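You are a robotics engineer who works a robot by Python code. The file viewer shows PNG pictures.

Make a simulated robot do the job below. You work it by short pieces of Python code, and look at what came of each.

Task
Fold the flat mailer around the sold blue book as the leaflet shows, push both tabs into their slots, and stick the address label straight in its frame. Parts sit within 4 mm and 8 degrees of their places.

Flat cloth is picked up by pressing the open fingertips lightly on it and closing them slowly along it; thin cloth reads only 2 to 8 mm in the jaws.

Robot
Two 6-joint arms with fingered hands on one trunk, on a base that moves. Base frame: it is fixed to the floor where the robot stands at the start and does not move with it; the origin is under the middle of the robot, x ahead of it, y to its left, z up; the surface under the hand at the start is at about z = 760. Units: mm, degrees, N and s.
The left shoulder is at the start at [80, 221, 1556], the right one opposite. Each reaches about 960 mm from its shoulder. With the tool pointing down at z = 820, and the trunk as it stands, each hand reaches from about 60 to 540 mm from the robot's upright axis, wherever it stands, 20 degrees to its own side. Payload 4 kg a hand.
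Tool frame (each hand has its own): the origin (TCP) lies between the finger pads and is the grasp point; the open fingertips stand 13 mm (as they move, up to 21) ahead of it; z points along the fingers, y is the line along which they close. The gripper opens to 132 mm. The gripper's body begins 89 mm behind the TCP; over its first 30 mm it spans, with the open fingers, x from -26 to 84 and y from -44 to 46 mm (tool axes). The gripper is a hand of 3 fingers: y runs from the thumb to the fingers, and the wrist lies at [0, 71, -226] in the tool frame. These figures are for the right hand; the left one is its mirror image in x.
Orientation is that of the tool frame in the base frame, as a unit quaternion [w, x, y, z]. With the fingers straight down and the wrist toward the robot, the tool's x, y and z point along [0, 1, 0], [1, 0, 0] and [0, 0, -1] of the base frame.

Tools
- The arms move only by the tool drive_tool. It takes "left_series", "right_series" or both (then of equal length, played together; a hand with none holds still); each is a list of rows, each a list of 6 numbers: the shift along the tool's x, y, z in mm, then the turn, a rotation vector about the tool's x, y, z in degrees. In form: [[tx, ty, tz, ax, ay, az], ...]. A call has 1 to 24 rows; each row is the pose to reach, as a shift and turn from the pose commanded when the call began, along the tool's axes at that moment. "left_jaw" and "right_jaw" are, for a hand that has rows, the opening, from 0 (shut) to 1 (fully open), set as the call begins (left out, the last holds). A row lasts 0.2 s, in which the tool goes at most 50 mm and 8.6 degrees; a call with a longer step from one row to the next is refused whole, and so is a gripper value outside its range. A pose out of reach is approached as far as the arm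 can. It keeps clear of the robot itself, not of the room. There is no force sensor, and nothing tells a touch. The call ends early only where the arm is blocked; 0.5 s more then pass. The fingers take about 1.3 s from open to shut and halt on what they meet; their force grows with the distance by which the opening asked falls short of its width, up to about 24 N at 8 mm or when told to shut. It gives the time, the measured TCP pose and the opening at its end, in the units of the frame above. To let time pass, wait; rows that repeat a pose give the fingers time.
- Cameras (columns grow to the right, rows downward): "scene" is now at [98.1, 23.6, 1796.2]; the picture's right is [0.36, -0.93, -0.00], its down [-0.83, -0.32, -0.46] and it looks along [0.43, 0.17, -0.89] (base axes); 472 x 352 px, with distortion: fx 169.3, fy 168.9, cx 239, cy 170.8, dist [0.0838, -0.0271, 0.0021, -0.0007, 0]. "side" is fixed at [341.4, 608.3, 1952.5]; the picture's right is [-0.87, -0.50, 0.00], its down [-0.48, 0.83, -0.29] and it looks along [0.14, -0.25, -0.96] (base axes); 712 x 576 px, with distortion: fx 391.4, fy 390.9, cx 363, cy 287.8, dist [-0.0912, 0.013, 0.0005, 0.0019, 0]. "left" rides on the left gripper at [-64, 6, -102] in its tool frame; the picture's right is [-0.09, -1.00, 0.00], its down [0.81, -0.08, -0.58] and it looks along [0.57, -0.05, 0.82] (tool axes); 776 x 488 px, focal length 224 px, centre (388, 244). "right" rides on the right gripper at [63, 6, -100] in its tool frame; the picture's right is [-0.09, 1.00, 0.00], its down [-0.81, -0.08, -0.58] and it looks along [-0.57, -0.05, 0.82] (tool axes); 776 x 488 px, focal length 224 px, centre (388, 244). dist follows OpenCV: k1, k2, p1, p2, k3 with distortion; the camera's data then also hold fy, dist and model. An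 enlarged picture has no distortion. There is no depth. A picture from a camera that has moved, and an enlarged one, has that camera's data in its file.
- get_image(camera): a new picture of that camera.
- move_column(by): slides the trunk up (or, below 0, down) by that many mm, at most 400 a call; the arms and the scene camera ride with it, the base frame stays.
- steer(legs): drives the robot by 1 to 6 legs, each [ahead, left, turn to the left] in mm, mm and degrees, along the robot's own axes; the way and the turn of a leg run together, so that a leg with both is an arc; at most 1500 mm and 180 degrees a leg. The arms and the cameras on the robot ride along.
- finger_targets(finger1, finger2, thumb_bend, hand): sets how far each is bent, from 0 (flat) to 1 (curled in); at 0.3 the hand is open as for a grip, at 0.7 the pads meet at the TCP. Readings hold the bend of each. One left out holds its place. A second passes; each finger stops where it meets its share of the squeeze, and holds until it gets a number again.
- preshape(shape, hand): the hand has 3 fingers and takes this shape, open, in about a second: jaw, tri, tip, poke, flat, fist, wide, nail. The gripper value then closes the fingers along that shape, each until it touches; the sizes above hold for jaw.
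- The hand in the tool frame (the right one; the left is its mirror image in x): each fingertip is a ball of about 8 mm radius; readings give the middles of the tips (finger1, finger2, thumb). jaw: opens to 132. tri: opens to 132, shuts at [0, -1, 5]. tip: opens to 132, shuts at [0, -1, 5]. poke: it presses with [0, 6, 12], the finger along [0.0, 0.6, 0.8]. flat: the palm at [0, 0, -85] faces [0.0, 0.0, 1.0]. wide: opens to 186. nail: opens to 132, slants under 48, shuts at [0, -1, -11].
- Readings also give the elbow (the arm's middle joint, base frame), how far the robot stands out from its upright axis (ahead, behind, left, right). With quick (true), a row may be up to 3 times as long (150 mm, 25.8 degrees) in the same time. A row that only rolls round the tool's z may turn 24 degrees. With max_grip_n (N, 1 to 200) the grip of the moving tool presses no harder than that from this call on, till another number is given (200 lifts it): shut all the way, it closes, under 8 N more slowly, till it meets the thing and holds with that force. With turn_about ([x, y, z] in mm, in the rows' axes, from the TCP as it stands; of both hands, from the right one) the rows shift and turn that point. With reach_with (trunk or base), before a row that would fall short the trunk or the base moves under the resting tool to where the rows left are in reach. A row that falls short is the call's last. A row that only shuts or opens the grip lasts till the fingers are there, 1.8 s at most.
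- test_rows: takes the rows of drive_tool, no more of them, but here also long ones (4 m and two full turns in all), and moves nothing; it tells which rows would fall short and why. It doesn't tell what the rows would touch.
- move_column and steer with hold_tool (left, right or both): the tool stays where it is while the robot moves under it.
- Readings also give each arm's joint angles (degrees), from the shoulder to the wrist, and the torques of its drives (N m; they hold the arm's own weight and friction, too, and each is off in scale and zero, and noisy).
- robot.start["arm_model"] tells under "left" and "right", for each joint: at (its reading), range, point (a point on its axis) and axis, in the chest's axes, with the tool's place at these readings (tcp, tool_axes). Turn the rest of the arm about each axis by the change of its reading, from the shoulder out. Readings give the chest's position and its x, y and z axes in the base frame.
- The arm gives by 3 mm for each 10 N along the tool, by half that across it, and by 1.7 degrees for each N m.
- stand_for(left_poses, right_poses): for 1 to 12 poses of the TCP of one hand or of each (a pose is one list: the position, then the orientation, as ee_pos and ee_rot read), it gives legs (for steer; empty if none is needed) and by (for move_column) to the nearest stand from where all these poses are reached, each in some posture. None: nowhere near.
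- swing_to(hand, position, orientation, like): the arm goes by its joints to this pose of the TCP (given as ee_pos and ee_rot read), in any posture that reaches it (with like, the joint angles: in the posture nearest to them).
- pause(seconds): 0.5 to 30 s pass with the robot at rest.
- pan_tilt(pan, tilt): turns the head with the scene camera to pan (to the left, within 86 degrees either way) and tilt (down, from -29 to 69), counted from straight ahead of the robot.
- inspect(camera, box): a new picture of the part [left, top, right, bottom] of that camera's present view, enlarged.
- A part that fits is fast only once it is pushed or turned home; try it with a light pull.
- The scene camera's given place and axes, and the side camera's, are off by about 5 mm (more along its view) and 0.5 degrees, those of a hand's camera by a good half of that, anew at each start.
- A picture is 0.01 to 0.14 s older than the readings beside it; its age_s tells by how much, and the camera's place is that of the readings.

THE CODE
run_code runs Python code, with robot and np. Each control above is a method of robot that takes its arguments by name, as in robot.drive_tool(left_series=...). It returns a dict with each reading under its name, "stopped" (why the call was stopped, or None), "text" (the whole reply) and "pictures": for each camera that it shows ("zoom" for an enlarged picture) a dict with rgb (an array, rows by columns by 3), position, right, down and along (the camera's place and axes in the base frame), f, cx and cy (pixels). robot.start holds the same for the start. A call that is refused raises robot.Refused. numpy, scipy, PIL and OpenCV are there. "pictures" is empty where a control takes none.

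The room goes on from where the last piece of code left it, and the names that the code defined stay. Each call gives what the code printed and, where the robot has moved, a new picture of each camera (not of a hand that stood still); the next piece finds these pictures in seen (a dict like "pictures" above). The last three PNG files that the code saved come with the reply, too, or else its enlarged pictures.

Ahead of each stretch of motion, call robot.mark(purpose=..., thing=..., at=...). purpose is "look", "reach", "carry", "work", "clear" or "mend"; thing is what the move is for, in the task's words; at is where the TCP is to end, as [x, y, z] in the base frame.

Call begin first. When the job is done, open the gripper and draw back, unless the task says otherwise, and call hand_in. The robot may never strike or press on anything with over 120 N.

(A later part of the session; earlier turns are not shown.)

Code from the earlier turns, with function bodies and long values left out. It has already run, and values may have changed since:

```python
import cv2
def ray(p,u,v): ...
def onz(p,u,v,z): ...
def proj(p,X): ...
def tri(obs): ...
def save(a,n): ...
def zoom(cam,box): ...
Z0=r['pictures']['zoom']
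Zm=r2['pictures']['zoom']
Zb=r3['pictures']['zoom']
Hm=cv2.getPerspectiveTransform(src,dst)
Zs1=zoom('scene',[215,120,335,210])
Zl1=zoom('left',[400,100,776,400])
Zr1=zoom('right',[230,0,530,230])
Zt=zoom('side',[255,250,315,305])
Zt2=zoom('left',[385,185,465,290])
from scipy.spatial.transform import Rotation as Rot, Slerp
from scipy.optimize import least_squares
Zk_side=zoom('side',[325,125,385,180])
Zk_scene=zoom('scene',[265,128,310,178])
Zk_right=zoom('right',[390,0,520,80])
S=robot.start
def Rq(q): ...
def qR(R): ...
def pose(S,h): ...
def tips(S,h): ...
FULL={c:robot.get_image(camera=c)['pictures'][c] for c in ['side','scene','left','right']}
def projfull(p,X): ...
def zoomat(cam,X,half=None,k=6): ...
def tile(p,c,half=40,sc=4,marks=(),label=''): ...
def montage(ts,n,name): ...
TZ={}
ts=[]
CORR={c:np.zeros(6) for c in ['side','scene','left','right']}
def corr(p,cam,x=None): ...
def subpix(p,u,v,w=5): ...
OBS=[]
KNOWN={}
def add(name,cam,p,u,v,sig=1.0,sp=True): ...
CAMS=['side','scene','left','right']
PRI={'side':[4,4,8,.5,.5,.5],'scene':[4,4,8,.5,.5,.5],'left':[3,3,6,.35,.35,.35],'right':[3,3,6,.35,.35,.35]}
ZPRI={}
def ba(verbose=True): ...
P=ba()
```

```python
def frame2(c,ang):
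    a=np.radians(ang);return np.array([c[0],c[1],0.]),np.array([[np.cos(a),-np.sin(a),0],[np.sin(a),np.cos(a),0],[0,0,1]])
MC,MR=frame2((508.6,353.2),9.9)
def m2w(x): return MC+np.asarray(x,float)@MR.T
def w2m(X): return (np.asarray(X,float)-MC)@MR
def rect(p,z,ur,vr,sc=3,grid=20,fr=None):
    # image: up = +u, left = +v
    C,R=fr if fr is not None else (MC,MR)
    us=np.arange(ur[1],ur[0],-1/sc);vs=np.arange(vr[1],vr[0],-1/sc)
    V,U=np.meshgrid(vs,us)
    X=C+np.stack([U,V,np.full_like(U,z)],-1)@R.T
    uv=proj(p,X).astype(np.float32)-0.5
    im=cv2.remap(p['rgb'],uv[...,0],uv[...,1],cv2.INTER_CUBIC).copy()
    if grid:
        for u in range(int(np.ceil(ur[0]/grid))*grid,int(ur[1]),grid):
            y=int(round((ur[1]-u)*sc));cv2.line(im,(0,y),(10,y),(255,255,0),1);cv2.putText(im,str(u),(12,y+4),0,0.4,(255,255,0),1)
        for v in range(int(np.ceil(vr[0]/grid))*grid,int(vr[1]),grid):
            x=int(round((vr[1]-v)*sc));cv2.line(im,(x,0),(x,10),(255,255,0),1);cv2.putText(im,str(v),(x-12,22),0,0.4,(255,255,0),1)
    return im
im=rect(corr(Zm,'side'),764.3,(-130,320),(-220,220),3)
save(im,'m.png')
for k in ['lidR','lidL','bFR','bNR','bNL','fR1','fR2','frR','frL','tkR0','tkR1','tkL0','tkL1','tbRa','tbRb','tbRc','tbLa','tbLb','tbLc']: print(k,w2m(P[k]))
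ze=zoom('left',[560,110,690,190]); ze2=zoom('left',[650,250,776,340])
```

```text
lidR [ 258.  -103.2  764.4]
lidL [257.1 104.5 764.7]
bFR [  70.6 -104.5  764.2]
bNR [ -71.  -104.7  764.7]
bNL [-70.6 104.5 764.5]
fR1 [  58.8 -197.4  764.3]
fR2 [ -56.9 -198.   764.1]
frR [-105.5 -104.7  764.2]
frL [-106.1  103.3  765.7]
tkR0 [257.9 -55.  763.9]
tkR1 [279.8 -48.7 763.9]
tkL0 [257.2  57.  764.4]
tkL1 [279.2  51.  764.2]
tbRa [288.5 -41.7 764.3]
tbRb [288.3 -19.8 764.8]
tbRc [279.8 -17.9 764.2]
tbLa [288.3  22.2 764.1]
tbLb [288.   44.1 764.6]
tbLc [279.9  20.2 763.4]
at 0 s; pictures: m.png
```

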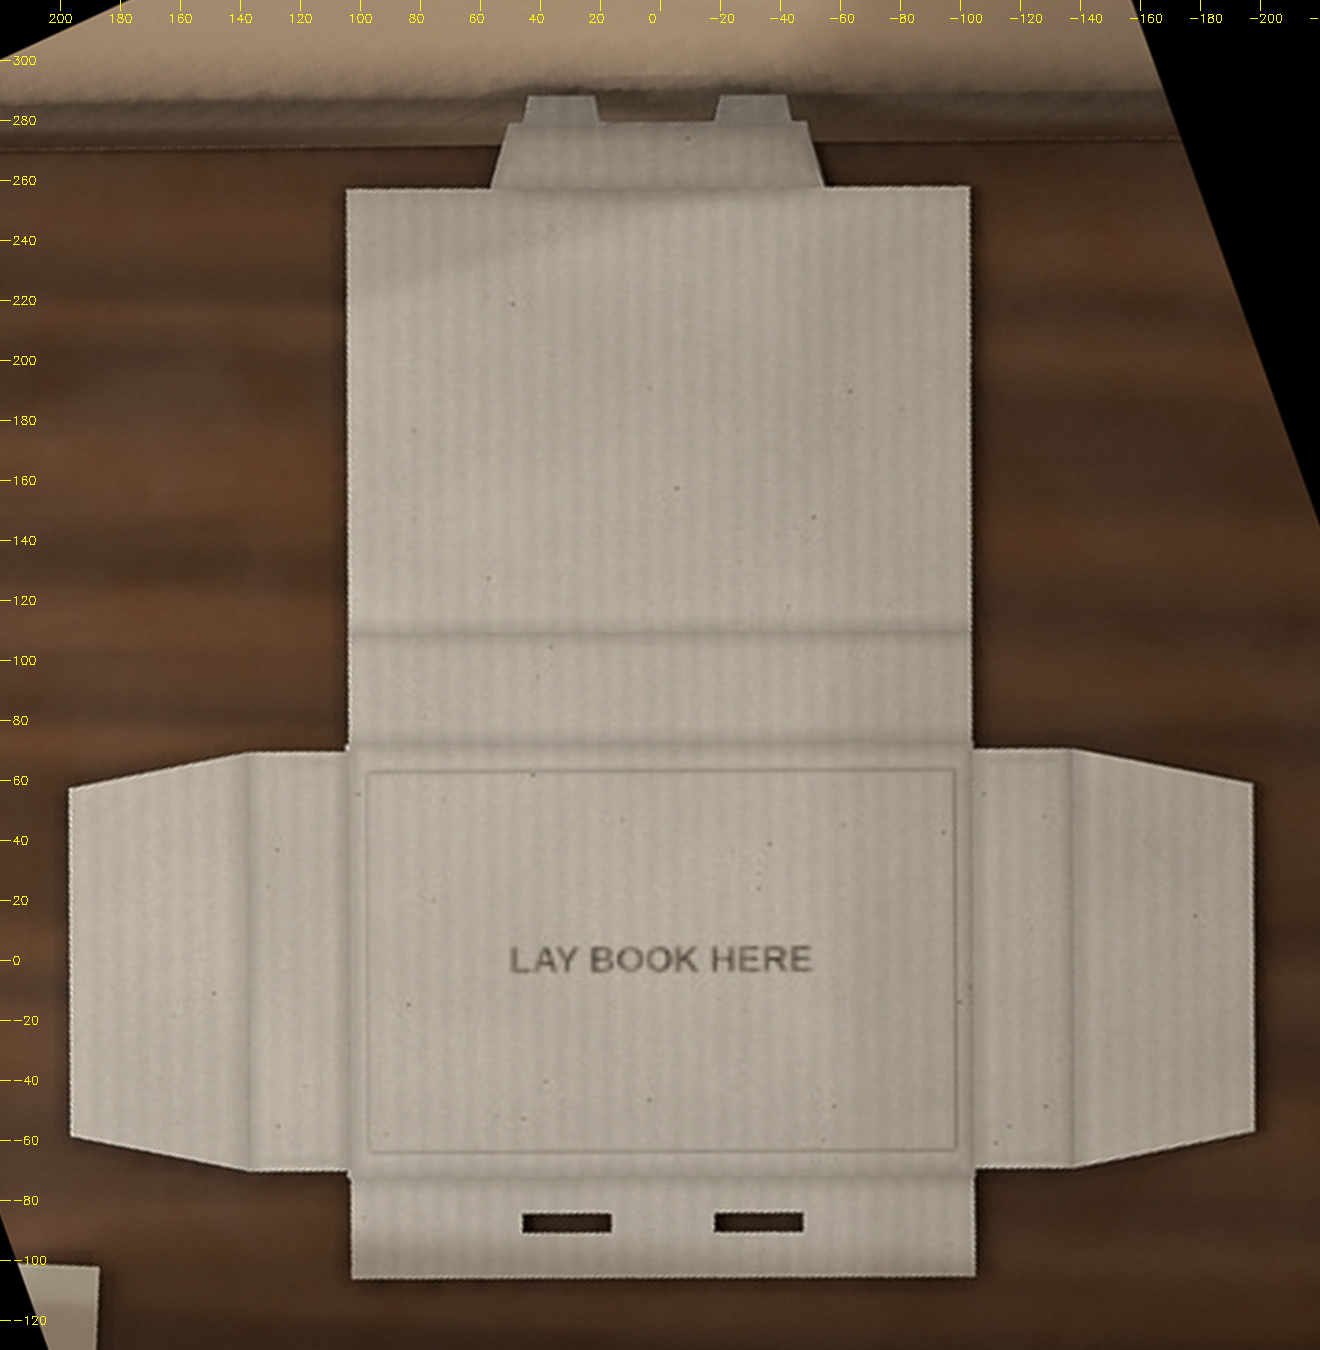

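```python
save(np.vstack([ze['rgb'],ze2['rgb']]),'e.png')
def leafpanel(x0,y0,x1,y1,sc=2.5):
    c=cv2.perspectiveTransform(np.float32([[[(x0+x1)/2,(y0+y1)/2]]]),np.linalg.inv(Hm)).ravel()
    X=Z0['position']+ray(Z0,*c)*1000
    acc=0
    for k in range(4):
        z=zoomat('side',X,k=9)
        s=z['f']/Z0['f']
        A=np.array([[1/s,0,Z0['cx']-z['cx']/s],[0,1/s,Z0['cy']-z['cy']/s],[0,0,1]])
        T=np.array([[sc,0,-x0*sc],[0,sc,-y0*sc],[0,0,1]])
        acc=acc+cv2.warpPerspective(z['rgb'],T@Hm@A,(int((x1-x0)*sc),int((y1-y0)*sc)),flags=cv2.INTER_CUBIC).astype(float)/4
    return acc
a=leafpanel(30,440,410,760,2);b=leafpanel(415,440,795,760,2);c=leafpanel(800,440,1180,760,2);d=leafpanel(30,120,410,440,2)
save(np.vstack([np.hstack([d,a]),np.hstack([b,c])]),'l.png')
```

```text
at 0 s; pictures: e.png, l.png
```

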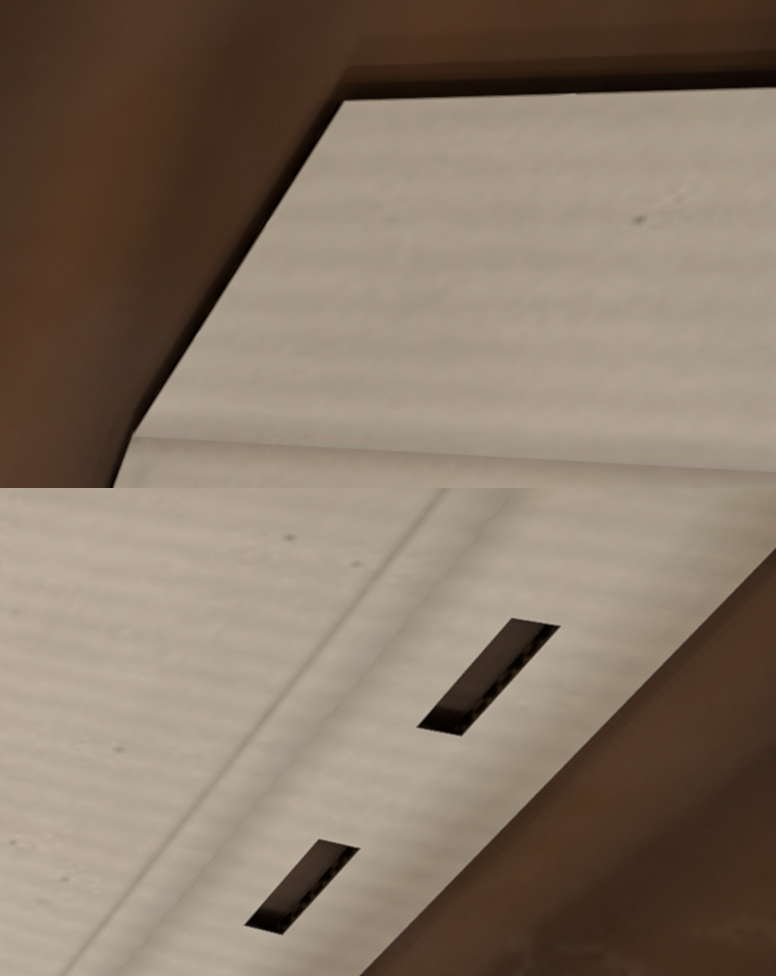

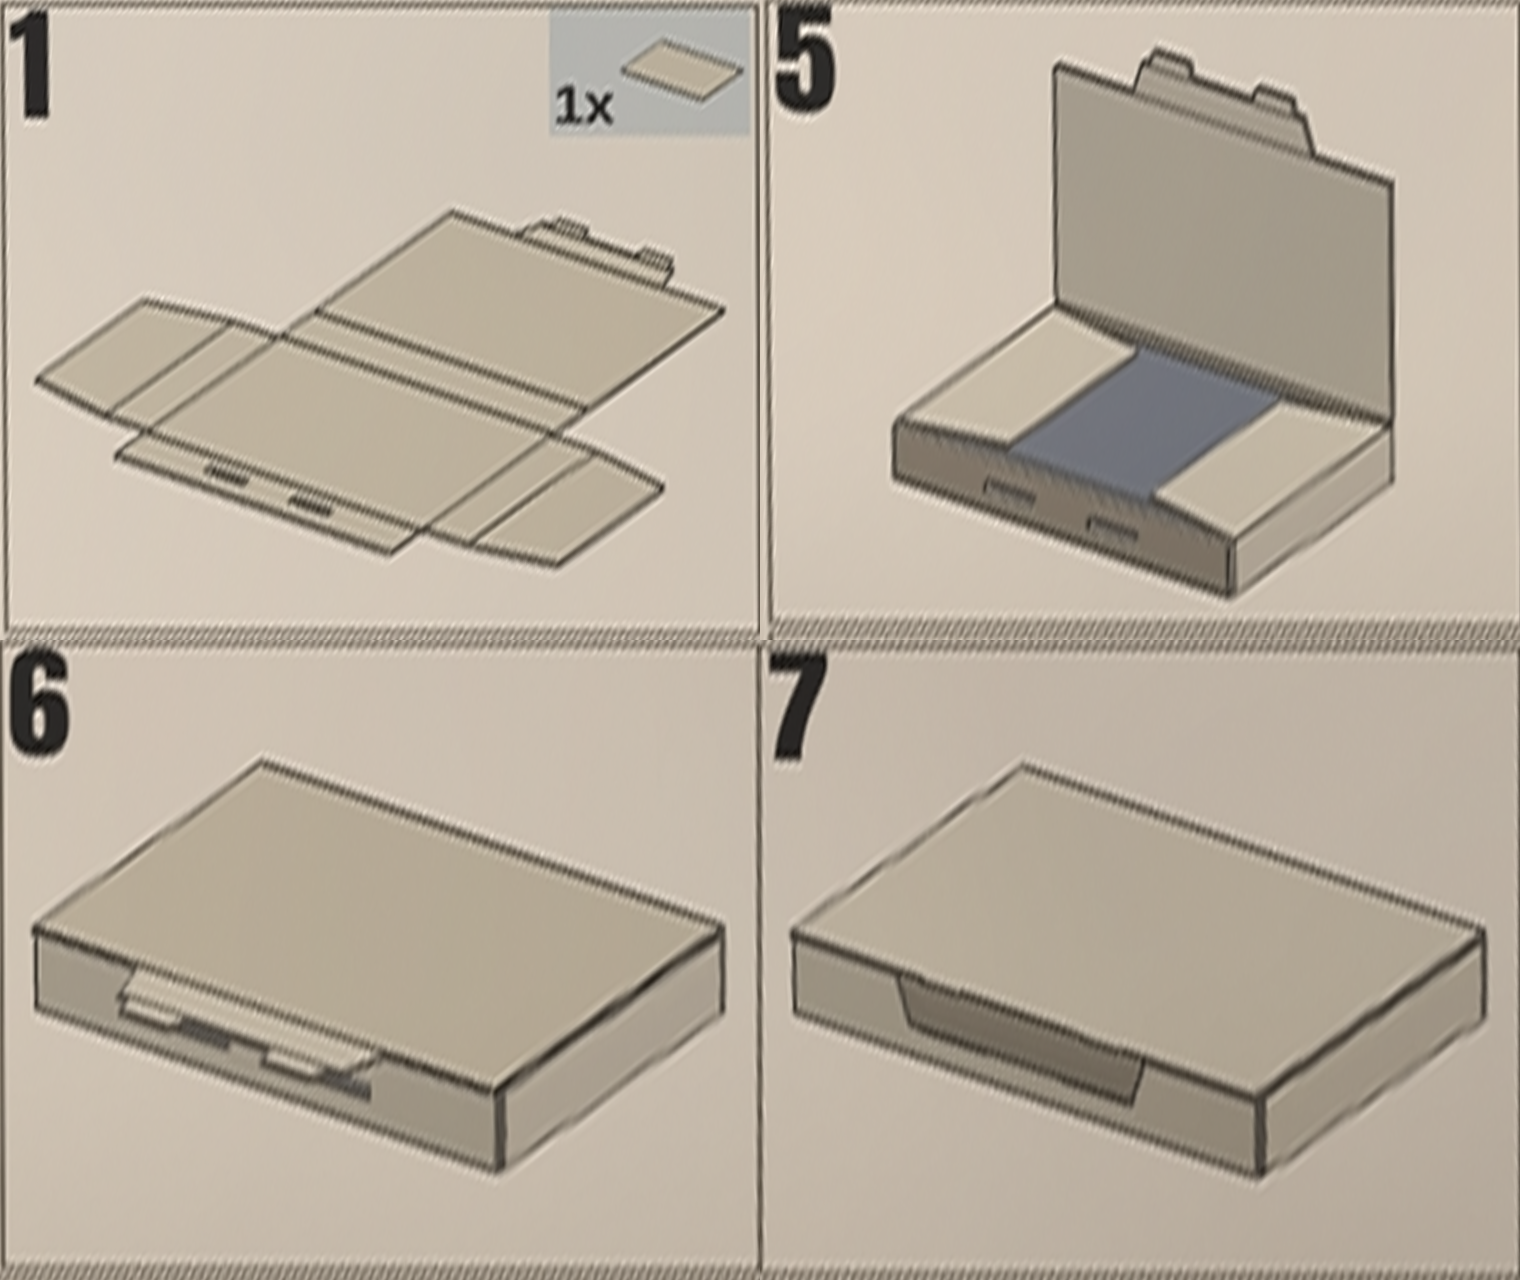

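```python
MC,MR=frame2((508.7,352.8),10.1)
Zall=zoom('side',[130,100,560,576])
im=rect(corr(Zall,'side'),760,(-420,400),(-720,760),1,50)
save(im,'m.png')
Zs2=zoom('scene',[90,130,330,280])
```

```text
at 0 s; pictures: m.png
```

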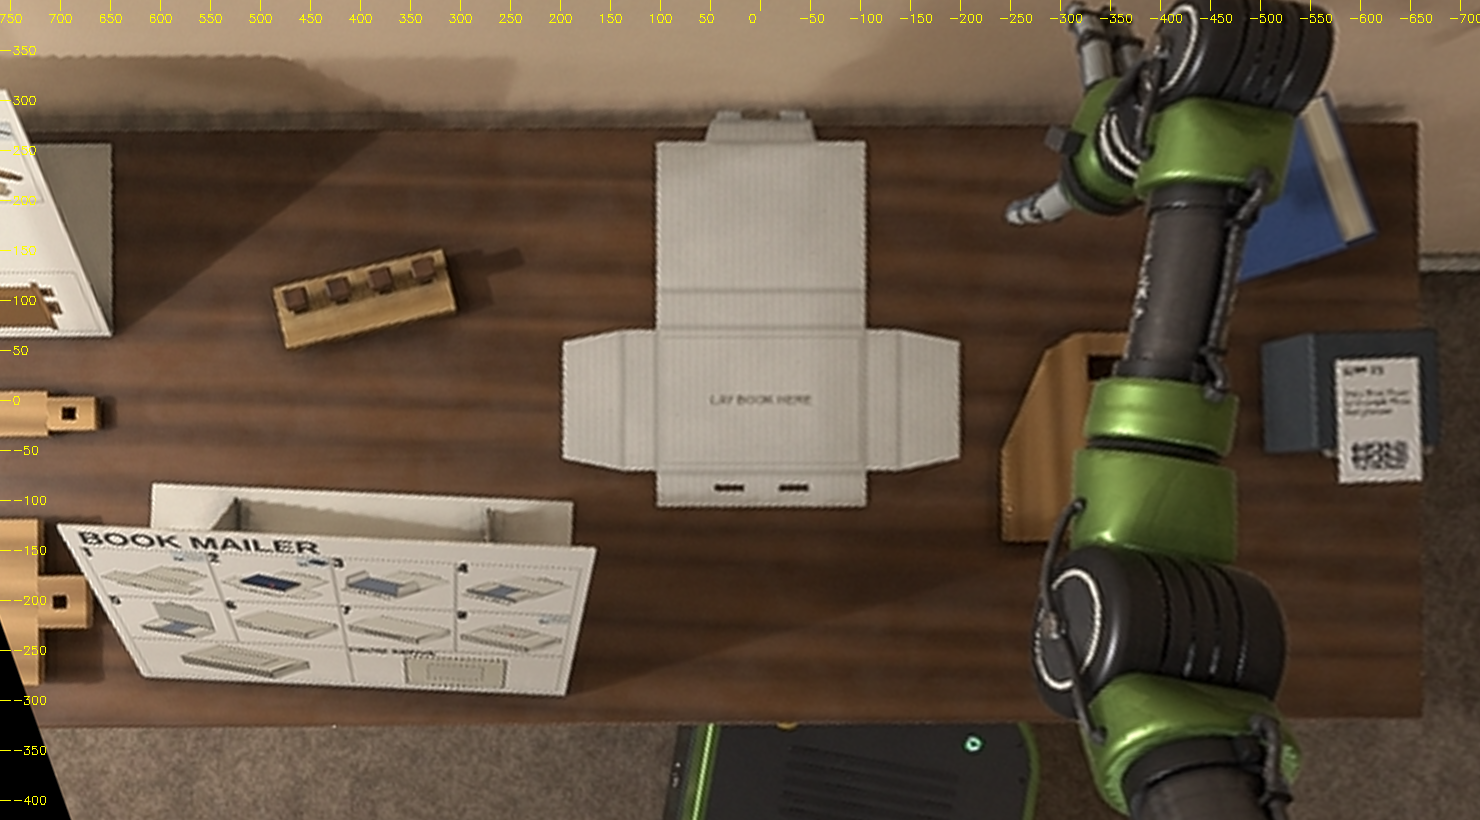

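```python
AM=S['arm_model']
IDX=[0,1,3,4,5,6]
def fk_chest(h,q,pts=False):
    m=AM[h]; R=np.eye(3); t=np.zeros(3); out=[]
    for i in IDX:
        a=np.array(m['axis'][i]);a=a/np.linalg.norm(a);p=np.array(m['point'][i])
        out.append(R@p+t)
        Ri=Rot.from_rotvec(a*np.radians(q[i]-m['at'][i])).as_matrix()
        t=t+R@(p-Ri@p); R=R@Ri
    T=np.array(m['tool_axes']).T;U,_,Vt=np.linalg.svd(T);T=U@Vt
    P_=R@np.array(m['tcp'])+t
    return (P_,R@T,np.array(out)) if pts else (P_,R@T)
def chest_of(S): return np.array(S['chest position'],float),np.array(S['chest axes'],float).T
def chest_at(x,y,hd,z):
    C,R=frame2((x,y),hd); return np.array([x,y,z])+R@[3,0,0],R
def fk(h,q,ch):
    p,R,o=fk_chest(h,q,True); return ch[0]+ch[1]@p,ch[1]@R,ch[0]+o@ch[1].T
for h in ['left','right']:
    p,R,o=fk(h,S[h+'_joint angles'],chest_of(S)); print(h,p,S[h+'_ee_pos'],o)
def ik(h,p,R,ch,q0):
    m=AM[h];lo=np.array([m['range'][i][0] for i in IDX]);hi=np.array([m['range'][i][1] for i in IDX])
    pc=ch[1].T@(np.asarray(p)-ch[0]);Rc=ch[1].T@R
    def full(x):
        q=np.zeros(7);q[IDX]=x;return q
    def f(x):
        a,b=fk_chest(h,full(x));return np.r_[a-pc,300*Rot.from_matrix(Rc.T@b).as_rotvec()]
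    x0=np.clip(np.array(q0,float)[IDX],lo+.01,hi-.01)
    s=least_squares(f,x0,bounds=(lo,hi),max_nfev=40,xtol=1e-5,ftol=1e-5)
    return full(s.x),np.linalg.norm(s.fun)
def ikall(h,p,R,ch):
    sols=[]
    for a5 in [-120,0,120]:
      for a6 in [-60,60]:
        for a7 in [-120,0,120]:
            q,e=ik(h,p,R,ch,[0,30,0,70,a5,a6,a7])
            if e<2 and not any(np.abs(q-s).max()<3 for s in sols): sols.append(q)
    return sols
def Ryz(y,z):
    z=np.array(z,float);z/=np.linalg.norm(z);y=np.array(y,float);y-=z*(y@z);y/=np.linalg.norm(y)
    return np.stack([np.cross(y,z),y,z],1)
def rot(ax,deg): ax=np.array(ax,float);return Rot.from_rotvec(ax/np.linalg.norm(ax)*np.radians(deg)).as_matrix()
import time;t=time.time()
print(ikall('right',*pose(S,'right'),chest_of(S)),time.time()-t)
```

```text
left [ 722.3  221.5 1028.5] [728.6, 221.4, 1024.6] [[  78.3  221.4 1660.7]
 [  78.3  221.4 1557.1]
 [ 332.3  221.5 1278.6]
 [ 443.7  221.5 1247. ]
 [ 675.9  221.4 1260.4]
 [ 662.2  221.5 1191.8]]
right [ 652.7 -176.2 1019.2] [659.4, -176.6, 1016.1] [[  78.3 -220.3 1660.6]
 [  78.3 -220.2 1557. ]
 [ 401.5 -198.2 1364.4]
 [ 498.3 -191.6 1301.1]
 [ 723.5 -176.2 1244.9]
 [ 678.4 -176.2 1191.2]]
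[] 0.4083423614501953
at 0 s; pictures: none, as the robot has not moved
```

```python
Z0c=corr(Z0,'side')
BR=onz(Z0c,516.5,101.5,761);BL=onz(Z0c,375.5,515.5,761);e=(BL-BR)/np.linalg.norm(BL-BR)
def onplane(p,u,v,X0,n):
    d=ray(p,u,v);return p['position']+d*((X0-p['position'])@n)/(d@n)
print('BR',w2m(BR),'BL',w2m(BL),'TL',w2m(onplane(Z0c,199.5,550.5,BL,e)),'TR',w2m(onplane(Z0c,398.5,28.5,BR,e)))
print('wood',w2m(onz(corr(Zb,'side'),474,539,760)),w2m(onz(corr(Zb,'side'),381,510,760)))
U,V,Zv=MR.T
print('book',[ (k,w2m(P[k])) for k in ['kBSL','kBSR','kTFR','kTSL','kTSR']])
print('label',[ (k,w2m(P[k])) for k in ['lfarL','lfarR','lnearL','lnearR']])
bw=np.array([np.cos(np.radians(29.8)),np.sin(np.radians(29.8)),0]);bn=np.array([-bw[1],bw[0],0]);BC=np.array([754.,-42.8,861])
def stand(u,v,hd,z):
    X=m2w([u,v,0]);return chest_at(X[0],X[1],10.1+hd,z)
for tilt in [0,20]:
  t=np.radians(tilt)
  Rg=Ryz(-bw,bn*np.cos(t)-Zv*np.sin(t)); Rp=Ryz(-U,-Zv*np.cos(t)-V*np.sin(t))
  for st in [(-562,-258,-10,1300),(-480,-258,0,1400),(-480,-258,0,1300),(-450,-150,0,1350),(-450,0,0,1400)]:
    ch=stand(*st)
    print(tilt,st,'grasp',[np.round(q).tolist() for q in ikall('right',BC,Rg,ch)],'\n      place',[np.round(q).tolist() for q in ikall('right',m2w([0,0,783]),Rp,ch)])
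```

```text
BR [-294.5  196.5  761. ] BL [-277.1  617.2  761. ] TL [-124.1  610.9 1019.6] TR [-142.5  190.2 1018.7]
wood [-137.7 -244.5  760. ] [ -52.  -243.4  760. ]
book [('kBSL', array([ 107. , -442.2,  759.9])), ('kBSR', array([ 117.2, -467.9,  760.1])), ('kTFR', array([ 237.8, -423.9,  961.3])), ('kTSL', array([ 106.8, -439.5,  962.7])), ('kTSR', array([ 116.6, -467.2,  959.4]))]
label [('lfarL', array([  29.6, -521.6,  836. ])), ('lfarR', array([  32.2, -597. ,  837.4])), ('lnearL', array([ -84. , -524.7,  837. ])), ('lnearR', array([ -81.7, -600.9,  837.2]))]
0 (-562, -258, -10, 1300) grasp [] 
      place []
0 (-480, -258, 0, 1400) grasp [] 
      place [[-55.0, 38.0, 0.0, 38.0, -39.0, -57.0, -109.0], [-55.0, 38.0, 0.0, 38.0, 141.0, 57.0, 71.0]]
0 (-480, -258, 0, 1300) grasp [] 
      place [[-55.0, 33.0, 0.0, 63.0, -33.0, -74.0, -122.0], [-55.0, 33.0, 0.0, 63.0, 147.0, 74.0, 58.0]]
0 (-450, -150, 0, 1350) grasp [] 
      place [[-51.0, 15.0, 0.0, 83.0, -31.0, -73.0, -126.0], [-51.0, 15.0, 0.0, 83.0, 149.0, 73.0, 54.0]]
0 (-450, 0, 0, 1400) grasp [] 
      place [[-36.0, -1.0, 0.0, 95.0, -25.0, -62.0, -138.0], [-36.0, -1.0, 0.0, 95.0, 155.0, 62.0, 42.0]]
20 (-562, -258, -10, 1300) grasp [] 
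      place []
20 (-480, -258, 0, 1400) grasp [] 
      place []
20 (-480, -258, 0, 1300) grasp [[17.0, 42.0, 0.0, 35.0, -104.0, 82.0, -24.0], [17.0, 42.0, 0.0, 35.0, 76.0, -82.0, 156.0]] 
      place [[-59.0, 53.0, 0.0, 25.0, -45.0, -75.0, -117.0], [-59.0, 53.0, 0.0, 25.0, 135.0, 75.0, 63.0]]
20 (-450, -150, 0, 1350) grasp [] 
      place [[-56.0, 26.0, 0.0, 65.0, -43.0, -82.0, -128.0], [-56.0, 26.0, 0.0, 65.0, 137.0, 82.0, 52.0]]
20 (-450, 0, 0, 1400) grasp [] 
      place [[-45.0, 7.0, 0.0, 83.0, -41.0, -74.0, -137.0], [-45.0, 7.0, 0.0, 83.0, 139.0, 74.0, 43.0]]
at 0 s; pictures: none, as the robot has not moved
```

```python
Zc=zoom('side',[430,130,712,420])
Zcc=corr(Zc,'side')
im=Zc['rgb'].copy()
for z in [0,250,760,1200,1556]:
    for x in [-200,-100,0,100]:
        c=proj(Zcc,[x,0,z]); cv2.circle(im,tuple(int(a) for a in c),3,(255,0,0),-1); cv2.putText(im,f'{x},{z}',tuple(int(a) for a in c),0,0.35,(255,255,0),1)
save(im,'m.png')
save(Zs2['rgb'],'s.png')
Zh=zoom('side',[270,115,400,235])
save(Zh['rgb'],'h.png')
```

```text
at 0 s; pictures: m.png, s.png, h.png
```

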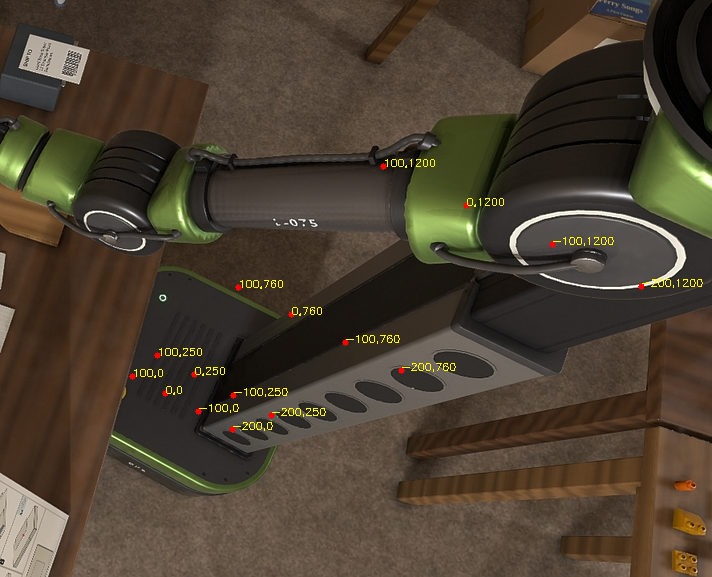

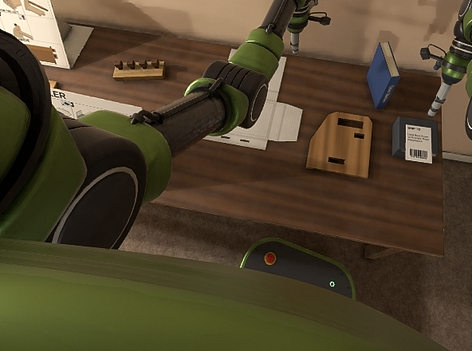

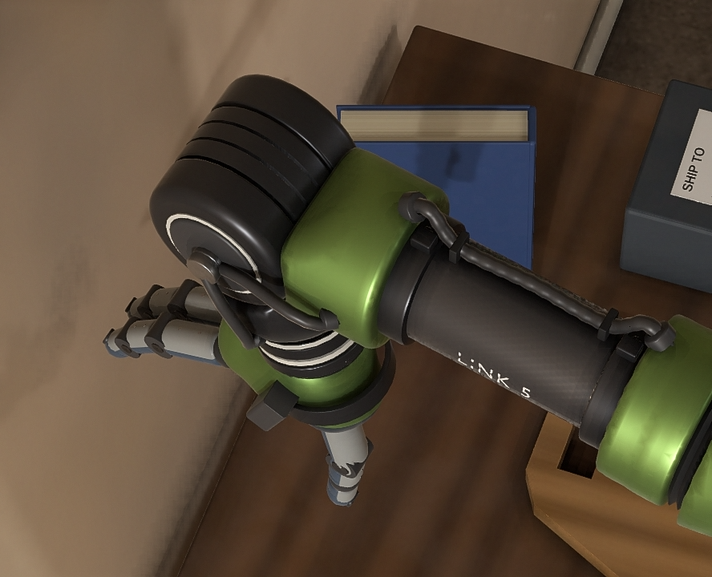

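```python
def segdist(a,b,c,d,n=15):
    A=np.linspace(a,b,n);B=np.linspace(c,d,n*2)
    return np.linalg.norm(A[:,None]-B[None],axis=2).min()
LF=[m2w([-142.5,190,1019]),m2w([-124,611,1019]),m2w([-294.5,196.5,761]),m2w([-100,190,761])]
def leafclear(h,q,ch):
    p,R,o=fk(h,q,ch);c=1e9
    for a,b,r in [(o[1],o[2],48),(o[2],o[3],48),(o[3],o[4],40),(o[4],p-R[:,2]*120,45)]:
        for e in [(LF[0],LF[1]),(LF[0],LF[2])]:
            c=min(c,segdist(a,b,*e)-r)
    return c
t=np.radians(20)
Rg=Ryz(-bw,bn*np.cos(t)-Zv*np.sin(t)); Rp=Ryz(-U,-Zv*np.cos(t)-V*np.sin(t))
for st in [(-400,-230,0),(-400,-150,0),(-350,-200,0),(-430,-200,0),(-400,-100,0)]:
  for z in [1300,1400,1500,1570]:
    ch=stand(*st,z);s=f'{st} {z}: '
    for n,h,p,R,q0 in [('g','right',BC,Rg,[17,42,0,35,-104,82,-24]),('p','right',m2w([0,0,783]),Rp,[-56,26,0,65,-43,-82,-128]),('fl','left',m2w([10,185,770]),Ryz(V,-Zv),[20,20,0,60,30,-70,60]),('fr','right',m2w([10,-185,770]),Ryz(-V,-Zv),[-20,20,0,60,-30,-70,-60])]:
        q,e=ik(h,p,R,ch,q0)
        s+=f' {n} '+(str(np.round(q[IDX]).astype(int).tolist())+(f' c{leafclear(h,q,ch):.0f}' if h=='left' else '') if e<2 else '--')
    print(s)
```

```text
(-400, -230, 0) 1300:  g [22, 26, 63, -105, 90, -14] p [-65, 34, 60, -44, -90, -124] fl -- fr [-30, 1, 106, -146, 86, -55]
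(-400, -230, 0) 1400:  g [22, 34, 31, -104, 84, -37] p [-65, 41, 30, -46, -74, -108] fl [39, 7, 83, 33, -114, 59] c10 fr [-30, 1, 90, -144, 72, -65]
(-400, -230, 0) 1500:  g -- p -- fl [39, 12, 60, 30, -98, 48] c13 fr [-31, 5, 69, -139, 58, -77]
(-400, -230, 0) 1570:  g -- p -- fl [39, 24, 27, 31, -80, 38] c55 fr [-31, 12, 45, -130, 46, -92]
(-400, -150, 0) 1300:  g [30, 33, 51, -106, 96, -20] p [-61, 21, 80, -43, -93, -132] fl -- fr [-19, -4, 112, -143, 92, -64]
(-400, -150, 0) 1400:  g -- p [-61, 22, 62, -44, -81, -120] fl [29, 0, 91, 36, -109, 68] c-14 fr [-19, -5, 96, -142, 79, -74]
(-400, -150, 0) 1500:  g -- p [-61, 40, 12, -53, -59, -95] fl [29, 4, 70, 34, -95, 57] c-10 fr [-19, -1, 75, -138, 66, -86]
(-400, -150, 0) 1570:  g -- p -- fl [29, 11, 46, 34, -82, 48] c31 fr [-19, 6, 54, -132, 55, -98]
(-350, -200, 0) 1300:  g [28, 20, 72, -105, 96, -12] p [-68, 25, 74, -44, -97, -126] fl -- fr --
(-350, -200, 0) 1400:  g [28, 25, 48, -106, 91, -31] p [-68, 27, 54, -44, -84, -113] fl -- fr [-30, -8, 100, -144, 72, -65]
(-350, -200, 0) 1500:  g -- p -- fl [40, 2, 72, 30, -101, 49] c12 fr [-30, -5, 79, -139, 59, -76]
(-350, -200, 0) 1570:  g -- p -- fl [40, 9, 50, 29, -87, 41] c39 fr [-30, 1, 59, -132, 49, -88]
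(-430, -200, 0) 1300:  g [24, 34, 49, -105, 90, -20] p [-61, 31, 64, -43, -89, -128] fl -- fr [-25, 3, 104, -144, 89, -60]
(-430, -200, 0) 1400:  g -- p [-61, 36, 39, -45, -74, -114] fl [33, 8, 82, 35, -110, 63] c-6 fr [-25, 3, 88, -143, 75, -70]
(-430, -200, 0) 1500:  g -- p -- fl [33, 13, 58, 33, -95, 53] c2 fr [-25, 7, 66, -138, 61, -82]
(-430, -200, 0) 1570:  g -- p -- fl [33, 27, 20, 34, -75, 40] c57 fr [-25, 15, 40, -129, 49, -97]
(-400, -100, 0) 1300:  g [34, 41, 38, -107, 98, -27] p [-58, 14, 90, -43, -94, -137] fl -- fr [-11, -6, 114, -140, 97, -70]
(-400, -100, 0) 1400:  g -- p [-58, 14, 73, -44, -81, -125] fl [22, -3, 95, 38, -105, 74] c-36 fr [-11, -7, 98, -141, 84, -80]
(-400, -100, 0) 1500:  g -- p [-58, 21, 45, -48, -67, -110] fl [22, 0, 74, 36, -91, 63] c-17 fr [-11, -3, 77, -138, 71, -92]
(-400, -100, 0) 1570:  g -- p -- fl [22, 7, 52, 37, -79, 54] c23 fr [-11, 3, 57, -134, 61, -103]
at 0 s; pictures: none, as the robot has not moved
```

```python
robot.mark(purpose="reach",thing="blue book",at=BC.tolist())
r=robot.preshape(shape='wide',hand='right')
r=robot.preshape(shape='nail',hand='left')
print(r['text'])
S=r
```

```text
time_s: 1.8
left_ee_pos: [728.5, 221.8, 1024.5]
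left_ee_rot: [0.174, 0.685, 0.685, 0.174]
left_grip_width: 131.9
left_shape: nail
left_bend: [0.3, 0.3, 0.3]
left_fingertips: [[-11.9, 73.8, 5.2], [12.6, 74.5, 5.0], [0.1, -74.6, 3.4]]
left_joint angles: [0.0, 36.7, 0.0, 56.7, 0.0, -104.6, -0.1]
left_joint torques: [-0.1, 18.64, -1.45, 7.79, -0.06, 0.01, -0.05]
left_elbow: [334.0, 223.3, 1280.3]
right_ee_pos: [659.1, -176.7, 1016.0]
right_ee_rot: [-0.001, 0.708, 0.707, -0.001]
right_grip_width: 183.7
right_shape: wide
right_bend: [0.03, 0.03, 0.23]
right_fingertips: [[12.9, 101.1, -11.9], [-12.1, 100.7, -11.2], [-0.4, -101.0, -12.0]]
right_joint angles: [-3.9, 53.7, 0.0, 22.2, 2.7, -115.8, 4.2]
right_joint torques: [-1.35, 21.64, -0.54, 2.5, 0.03, -0.58, 0.24]
right_elbow: [405.2, -198.9, 1364.7]
trunk travel left (down, up): [-808.0, 32.0]
robot x, y, heading: [1.3, 0.9, 0.1]
stands out: [807.0, 290.0, 293.0, 297.0]
chest position: [4.3, 0.8, 1556.9]
chest axes: [[1.0, 0.0, -0.0039], [0.0, 1.0, -0.0001], [0.0039, 0.0001, 1.0]]
head pan, tilt: [20.9, 62.5]
at 2 s; pictures: scene, right, side
```

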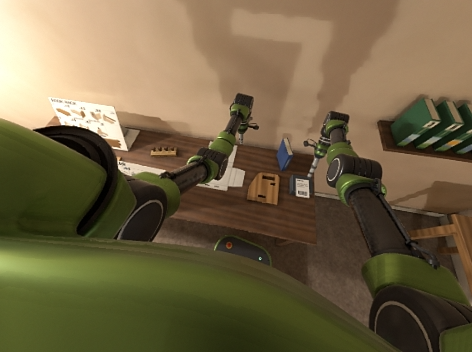

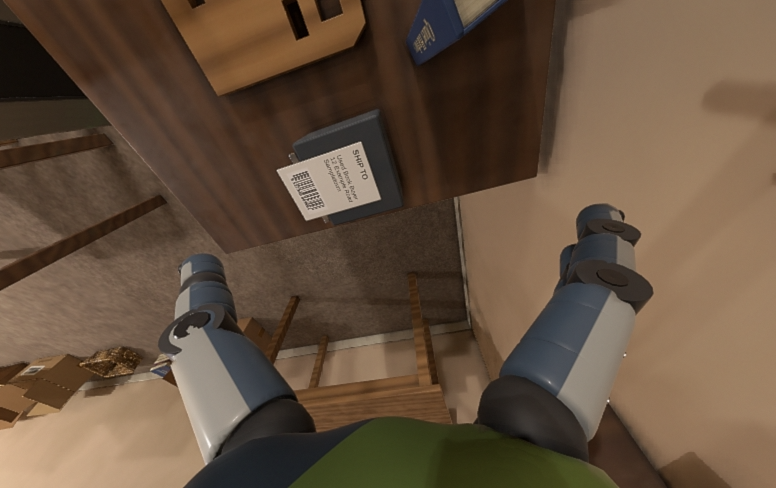

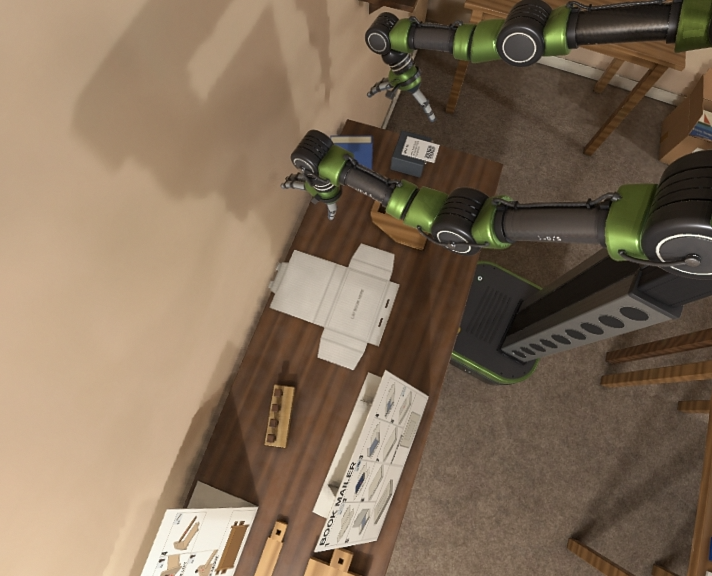

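```python
def qs(q): return str(np.round(np.array(q)[IDX]).astype(int).tolist())
def tl(y,tilt):
    # tool pointing down, y along horizontal dir y, thumb side lowered by tilt (wrist moves toward the thumb side)
    t=np.radians(tilt);y=np.array(y,float)
    return Ryz(y*np.cos(t)+Zv*np.sin(t),-Zv*np.cos(t)+y*np.sin(t))
for z in [1300,1380,1450]:
    ch=stand(-430,-200,0,z);print('z',z)
    for n,h,p,R in [('Lflap thumb','left',[20,185,770],tl(-V,15)),('Lflap end','left',[20,50,800],tl(-V,15)),('Lready','left',[90,200,900],tl(-V,15)),('Rflap thumb','right',[20,-185,770],tl(V,15)),('Rflap end','right',[20,-50,800],tl(V,15)),('front R','right',[-95,0,770],tl(U,15)),('front L','left',[-95,0,770],tl(U,15)),('lid L','left',[180,95,770],tl(-V,15)),('lid R','right',[180,-95,770],tl(V,15))]:
        ss=ikall(h,m2w(p),R,ch)
        print('  ',n,[qs(q) for q in ss],[round(leafclear(h,q,ch)) for q in ss[:1]])
```

```text
z 1300
   Lflap thumb ['[23, 4, 104, -23, -98, -118]', '[23, 4, 104, 157, 98, 62]'] [51]
   Lflap end ['[3, 1, 113, -27, -111, -104]', '[3, 1, 113, 153, 111, 76]'] [115]
   Lready ['[21, 22, 104, -26, -114, -124]', '[21, 22, 104, 154, 114, 56]'] [39]
   Rflap thumb [] []
   Rflap end [] []
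   front R [] []
   front L [] []
   lid L ['[7, 25, 76, -25, -97, -101]', '[7, 25, 76, 155, 97, 79]'] [99]
   lid R ['[-32, 44, 43, -21, -101, -59]', '[-32, 44, 43, 159, 101, 121]'] [365]
z 1380
   Lflap thumb ['[23, 3, 93, -23, -86, -113]', '[23, 3, 93, 157, 86, 67]'] [41]
   Lflap end ['[3, -1, 103, -25, -99, -98]', '[3, -1, 103, 155, 99, 82]'] [119]
   Lready ['[21, 17, 97, -24, -103, -119]', '[21, 17, 97, 156, 103, 61]'] [38]
   Rflap thumb ['[-33, 10, 84, -22, -108, -61]', '[-34, 10, 84, 158, 108, 119]'] [355]
   Rflap end ['[-46, 24, 69, -18, -111, -48]', '[-46, 24, 69, 162, 111, 132]'] [237]
   front R ['[-58, 19, 72, 22, -104, 61]', '[-58, 19, 72, -158, 104, -119]'] [154]
   front L [] []
   lid L ['[7, 26, 62, -25, -85, -95]', '[7, 26, 62, 155, 85, 85]'] [97]
   lid R [] []
z 1450
   Lflap thumb ['[23, 4, 79, -24, -75, -108]', '[23, 4, 79, 156, 75, 72]'] [36]
   Lflap end ['[3, -1, 91, -25, -89, -93]', '[3, -1, 91, 155, 89, 87]'] [119]
   Lready ['[21, 15, 88, -23, -93, -114]', '[21, 15, 88, 157, 93, 66]'] [59]
   Rflap thumb ['[-34, 12, 70, -21, -96, -56]', '[-34, 12, 70, 159, 96, 124]'] [355]
   Rflap end ['[-46, 27, 53, -17, -98, -44]', '[-46, 27, 53, 163, 98, 136]'] [237]
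   front R ['[-58, 21, 56, 21, -92, 56]', '[-58, 21, 56, -159, 92, -124]'] [154]
   front L ['[-4, -16, 100, 2, -109, 5]'] [145]
   lid L ['[7, 30, 42, -26, -71, -89]', '[7, 30, 42, 154, 71, 91]'] [125]
   lid R [] []
at 2 s; pictures: none, as the robot has not moved
```

```python
def caps(h,q,ch):
    p,R,o=fk(h,q,ch);sx=1 if h=='right' else -1
    T=lambda a:p+R@np.array(a,float)
    return [(o[1],o[2],48),(o[2],o[3],48),(o[3],o[4],40),(o[4],T([0,0,-125]),42),(T([0,0,-110]),T([63*sx,6,-100]),18),(T([0,25,-90]),T([0,80,0]),26),(T([0,-25,-90]),T([0,-80,0]),15)]
def armgap(ql,qr,ch):
    return min(segdist(a,b,c,d,8)-r1-r2 for a,b,r1 in caps('left',ql,ch) for c,d,r2 in caps('right',qr,ch))
def wallgap(h,q,ch): return min(293-max(w2m(a)[0],w2m(b)[0])-r for a,b,r in caps(h,q,ch))
def lowest(h,q,ch): return min(min(a[2],b[2])-r for a,b,r in caps(h,q,ch))
t=np.radians(15)
Rg=Ryz(-bw,bn*np.cos(t)-Zv*np.sin(t)); Rp=Ryz(-U,-Zv*np.cos(t)-V*np.sin(t))
for st in [(-380,-220,0,1370),(-390,-220,0,1350)]:
  ch=stand(*st)
  qg,e1=ik('right',BC,Rg,ch,[17,42,0,35,-104,82,-24]);qp,e2=ik('right',m2w([0,0,783]),Rp,ch,[-56,26,0,65,-43,-82,-128])
  qp2,e3=ik('right',m2w([0,0,860]),Rp,ch,qp)
  print(st,qs(qg),e1,qs(qp),e2,qs(qp2),e3)
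  for p,R in [([100,200,950],tl(-V,25)),([100,260,950],tl(-V,25)),([60,260,980],tl(-V,30)),([100,260,1000],tl(-V,35)),([120,260,1020],tl(U,30)@np.eye(3)),([150,280,1020],rot(V,-20)@tl(-V,20))]:
    q,e=ik('left',m2w(p),R,ch,[21,22,0,104,-26,-114,-124])
    print('  ',p,qs(q),round(e),'leaf',round(leafclear('left',q,ch)),'arm',round(armgap(q,qp,ch)),round(armgap(q,qp2,ch)),'wall',round(wallgap('left',q,ch)))
```

```text
(-380, -220, 0, 1370) [25, 29, 42, -102, 90, -28] 3.6070259438342315e-13 [-65, 28, 58, -42, -82, -116] 3.284164425493349e-12 [-65, 28, 72, -42, -92, -125] 8.447679886291203e-13
   [100, 200, 950] [30, 19, 104, -14, -115, -127] 0 leaf 41 arm -12 -18 wall 151
   [100, 260, 950] [36, 23, 97, -13, -111, -132] 0 leaf 21 arm 10 3 wall 151
   [60, 260, 980] [41, 21, 103, -8, -115, -135] 21 leaf 4 arm 26 22 wall 189
   [100, 260, 1000] [40, 29, 93, -4, -115, -132] 31 leaf 16 arm 29 15 wall 144
   [120, 260, 1020] [36, 10, 113, -5, -115, -40] 109 leaf 18 arm 8 10 wall 77
   [150, 280, 1020] [38, 24, 107, -4, -104, -127] 0 leaf 20 arm 20 9 wall 119
(-390, -220, 0, 1350) [24, 29, 46, -102, 90, -25] 3.30546711170623e-13 [-64, 29, 61, -42, -84, -119] 8.121724562247632e-13 [-64, 29, 74, -42, -94, -128] 8.079572948016587e-13
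   [100, 200, 950] [29, 21, 104, -14, -115, -127] 12 leaf 35 arm -15 -9 wall 150
   [100, 260, 950] [35, 26, 97, -13, -114, -132] 0 leaf 14 arm 9 10 wall 151
   [60, 260, 980] [40, 23, 102, -8, -115, -135] 33 leaf -7 arm 26 30 wall 187
   [100, 260, 1000] [39, 31, 91, -3, -115, -132] 41 leaf 5 arm 28 21 wall 141
   [120, 260, 1020] [36, 12, 113, -5, -115, -39] 120 leaf 12 arm 7 19 wall 75
   [150, 280, 1020] [37, 27, 106, -5, -106, -126] 0 leaf 10 arm 18 15 wall 119
at 2 s; pictures: none, as the robot has not moved
```

```python
t=np.radians(6)
Rg=Ryz(-bw,bn*np.cos(t)-Zv*np.sin(t)); Rp=Ryz(-U,-Zv*np.cos(t)-V*np.sin(t))
ST=(-385,-215,0)
chA=stand(*ST,1310);chB=stand(*ST,1450);ch0=chest_of(S)
qg,e1=ik('right',BC,Rg,chA,[17,42,0,35,-104,82,-24]);print('grasp',qs(qg),e1)
qpre,e1=ik('right',BC+[0,0,140],Rg,chA,qg);print('pre',qs(qpre),e1,wallgap('right',qpre,chA))
qp,e2=ik('right',m2w([0,0,783]),Rp,chB,[-56,26,0,65,-43,-82,-128]);qp2,e3=ik('right',m2w([0,0,860]),Rp,chB,qp);print('place',qs(qp),e2,qs(qp2),e3)
qlr,e=ik('left',m2w([90,215,1010]),tl(-V,20),chB,[21,22,0,104,-26,-114,-124]);print('left',qs(qlr),e,'leaf',leafclear('left',qlr,chA),leafclear('left',qlr,chB),'arm',armgap(qlr,qp,chB),armgap(qlr,qp2,chB),'low',lowest('left',qlr,chA))
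q0=np.array(S['right_joint angles'])
for s in np.linspace(0,1,11):
    q=q0+(qpre-q0)*s;p,R,o=fk('right',q,ch0);print(round(s,1),w2m(p),MR.T@R[:,2],'wall',round(wallgap('right',q,ch0)),'low',round(lowest('right',q,ch0)),'gap',round(armgap(qlr,q,ch0)))
print('second')
for s in np.linspace(0,1,11):
    q=qg+(qp2-qg)*s;p,R,o=fk('right',q,chB);print(round(s,1),w2m(p),MR.T@R[:,2],'wall',round(wallgap('right',q,chB)),'low',round(lowest('right',q,chB)),'gap',round(armgap(qlr,q,chB)))
```

```text
grasp [25, 29, 47, -96, 94, -18] 2.8745142149797474e-13
pre [25, 26, 76, -94, 96, 8] 1.1011876054711058e-10 30.55880320932161
place [-63, 25, 50, -41, -66, -105] 2.881352820836787e-09 [-63, 22, 69, -38, -78, -115] 9.595044092735503e-13
left [29, 16, 105, -19, -110, -127] 8.454382320935116e-10 leaf 41.372387956098066 81.01626820793535 arm 55.91479178361419 13.822426517435858 low 827.6383885340466
0.0 [  49.4 -546.5 1019.8] [-0. -0. -1.] wall 132 low 994 gap 345
0.1 [ 131.2 -628.7 1012.2] [ 0.4 -0.2 -0.9] wall 64 low 965 gap 346
0.2 [ 203.3 -705.2 1049.8] [ 0.7 -0.4 -0.6] wall 8 low 977 gap 346
0.3 [ 254.3 -758.5 1121.4] [ 0.9 -0.4 -0.3] wall -19 low 1036 gap 346
0.4 [ 277.9 -777.5 1207.7] [ 1.  -0.3  0.1] wall -16 low 1125 gap 346
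0.5 [ 273.1 -760.5 1286.6] [ 0.9 -0.   0.4] wall -16 low 1195 gap 346
0.6 [ 242.7 -715.6 1339.5] [0.8 0.3 0.5] wall -8 low 1197 gap 346
0.7 [ 191.3 -658.4 1356.3] [0.6 0.6 0.5] wall 26 low 1190 gap 346
0.8 [ 122.9 -606.4 1337.8] [0.4 0.9 0.3] wall 82 low 1184 gap 346
0.9 [  40.7 -574.3 1295.1] [0.1 1.  0.1] wall 158 low 1178 gap 346
1.0 [ -52.1 -569.2 1245.8] [-0.2  1.  -0.1] wall 251 low 1173 gap 346
second
0.0 [ 172.1 -432.5 1001. ] [-0.3  0.9 -0.1] wall 31 low 931 gap 346
0.1 [ 241.6 -358.1  995. ] [-0.2  1.  -0.2] wall -41 low 937 gap 346
0.2 [ 298.8 -287.4  994.9] [ 0.   1.  -0.3] wall -96 low 943 gap 346
0.3 [ 339.7 -222.2  995.7] [ 0.2  0.9 -0.3] wall -134 low 936 gap 346
0.4 [ 361.3 -163.7  991.8] [ 0.4  0.8 -0.4] wall -153 low 928 gap 313
0.5 [ 360.8 -112.1  979.3] [ 0.5  0.7 -0.5] wall -151 low 914 gap 274
0.6 [335.9 -67.6 957.1] [ 0.5  0.6 -0.6] wall -126 low 894 gap 233
0.7 [285.3 -31.1 927.6] [ 0.5  0.5 -0.7] wall -78 low 869 gap 189
0.8 [209.3  -5.4 896.4] [ 0.4  0.3 -0.9] wall -6 low 845 gap 128
0.9 [111.6   6.1 871.3] [ 0.2  0.1 -1. ] wall 88 low 831 gap 83
1.0 [  0.   0. 860.] [ 0.  -0.1 -1. ] wall 198 low 834 gap 14
at 2 s; pictures: none, as the robot has not moved
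```

```python
for tilt,st in [(20,(-400,-215,0,1380)),(25,(-400,-215,0,1400)),(20,(-380,-215,0,1400)),(20,(-400,-260,0,1400))]:
    t=np.radians(tilt)
    Rg=Ryz(bw,-bn*np.cos(t)-Zv*np.sin(t)); Rp=Ryz(U,-Zv*np.cos(t)+V*np.sin(t))
    ch=stand(*st);print(tilt,st)
    qrr,e=ik('right',m2w([-10,-400,930]),rot(V,-10)@tl(V,35),ch,[-10,10,0,84,-22,-108,-61]);print('  right ready',qs(qrr),round(e))
    for n,p,R in [('pre',BC+bn*60+[0,0,30],Rg),('grasp',BC,Rg),('lift',BC+[0,0,60],Rg),('above',m2w([0,0,850]),Rp),('place',m2w([0,0,783]),Rp)]:
        q,e=ik('left',p,R,ch,[-20,30,0,60,40,-80,30]);print('  ',n,qs(q),round(e),'wall',round(wallgap('left',q,ch)),'arm',round(armgap(q,qrr,ch)))
    for n,h,p,R in [('Lflap','left',[20,185,770],tl(-V,20)),('Rflap','right',[20,-185,770],tl(V,20)),('Rflapend','right',[20,-50,800],tl(V,20))]:
        q,e=ik(h,m2w(p),R,ch,[0,10,0,84,-22,-100,-90]);print('  ',n,qs(q),round(e),round(leafclear(h,q,ch)))
```

```text
20 (-400, -215, 0, 1380)
  right ready [7, -11, 133, -4, -111, -99] 0
   pre [-19, 19, 65, 75, -92, 7] 0 wall 40 arm 71
   grasp [-24, 30, 43, 76, -84, -3] 0 wall 20 arm 72
   lift [-24, 25, 61, 75, -87, 10] 0 wall 20 arm 74
   above [-10, -11, 105, -13, -115, 11] 143 wall 196 arm 221
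   place [-11, -4, 89, -11, -115, 15] 99 wall 184 arm 211
   Lflap [29, 1, 95, -18, -86, -120] 0 39
   Rflap [-35, 5, 90, -17, -107, -58] 0 374
   Rflapend [-48, 20, 75, -14, -110, -45] 0 254
25 (-400, -215, 0, 1400)
  right ready [7, -13, 130, -4, -107, -98] 0
   pre [-19, 20, 64, 71, -91, 10] 0 wall 40 arm 71
   grasp [-24, 31, 40, 72, -83, 0] 0 wall 20 arm 72
   lift [-24, 27, 58, 71, -87, 13] 0 wall 20 arm 74
   above [-12, -8, 98, -16, -115, 15] 133 wall 189 arm 204
   place [-14, 0, 80, -13, -115, 20] 87 wall 178 arm 194
   Lflap [29, 1, 91, -18, -83, -119] 0 37
   Rflap [-35, 6, 86, -17, -103, -57] 0 374
   Rflapend [-48, 20, 72, -14, -107, -45] 0 254
20 (-380, -215, 0, 1400)
  right ready [8, -16, 133, -4, -107, -99] 0
   pre [-19, 16, 66, 75, -90, 5] 0 wall 40 arm 71
   grasp [-25, 27, 44, 76, -83, -4] 0 wall 20 arm 72
   lift [-25, 23, 62, 75, -86, 8] 0 wall 20 arm 74
   above [-10, -13, 104, -12, -115, 13] 130 wall 197 arm 220
   place [-12, -6, 89, -10, -115, 17] 86 wall 186 arm 209
   Lflap [31, -1, 94, -17, -83, -120] 0 41
   Rflap [-37, 3, 89, -16, -104, -56] 0 374
   Rflapend [-49, 18, 75, -13, -108, -43] 0 254
20 (-400, -260, 0, 1400)
  right ready [-2, -13, 131, -6, -108, -90] 0
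   pre [-14, 18, 64, 74, -96, 3] 0 wall 40 arm 71
   grasp [-19, 28, 43, 75, -88, -6] 0 wall 20 arm 72
   lift [-19, 23, 61, 75, -91, 7] 0 wall 20 arm 74
   above [-2, -10, 102, -19, -115, 2] 122 wall 195 arm 217
   place [-4, -3, 86, -16, -115, 7] 78 wall 184 arm 209
   Lflap [35, 5, 87, -17, -81, -124] 0 49
   Rflap [-40, 10, 81, -16, -104, -52] 0 374
   Rflapend [-51, 26, 62, -13, -104, -41] 0 254
at 2 s; pictures: none, as the robot has not moved
```

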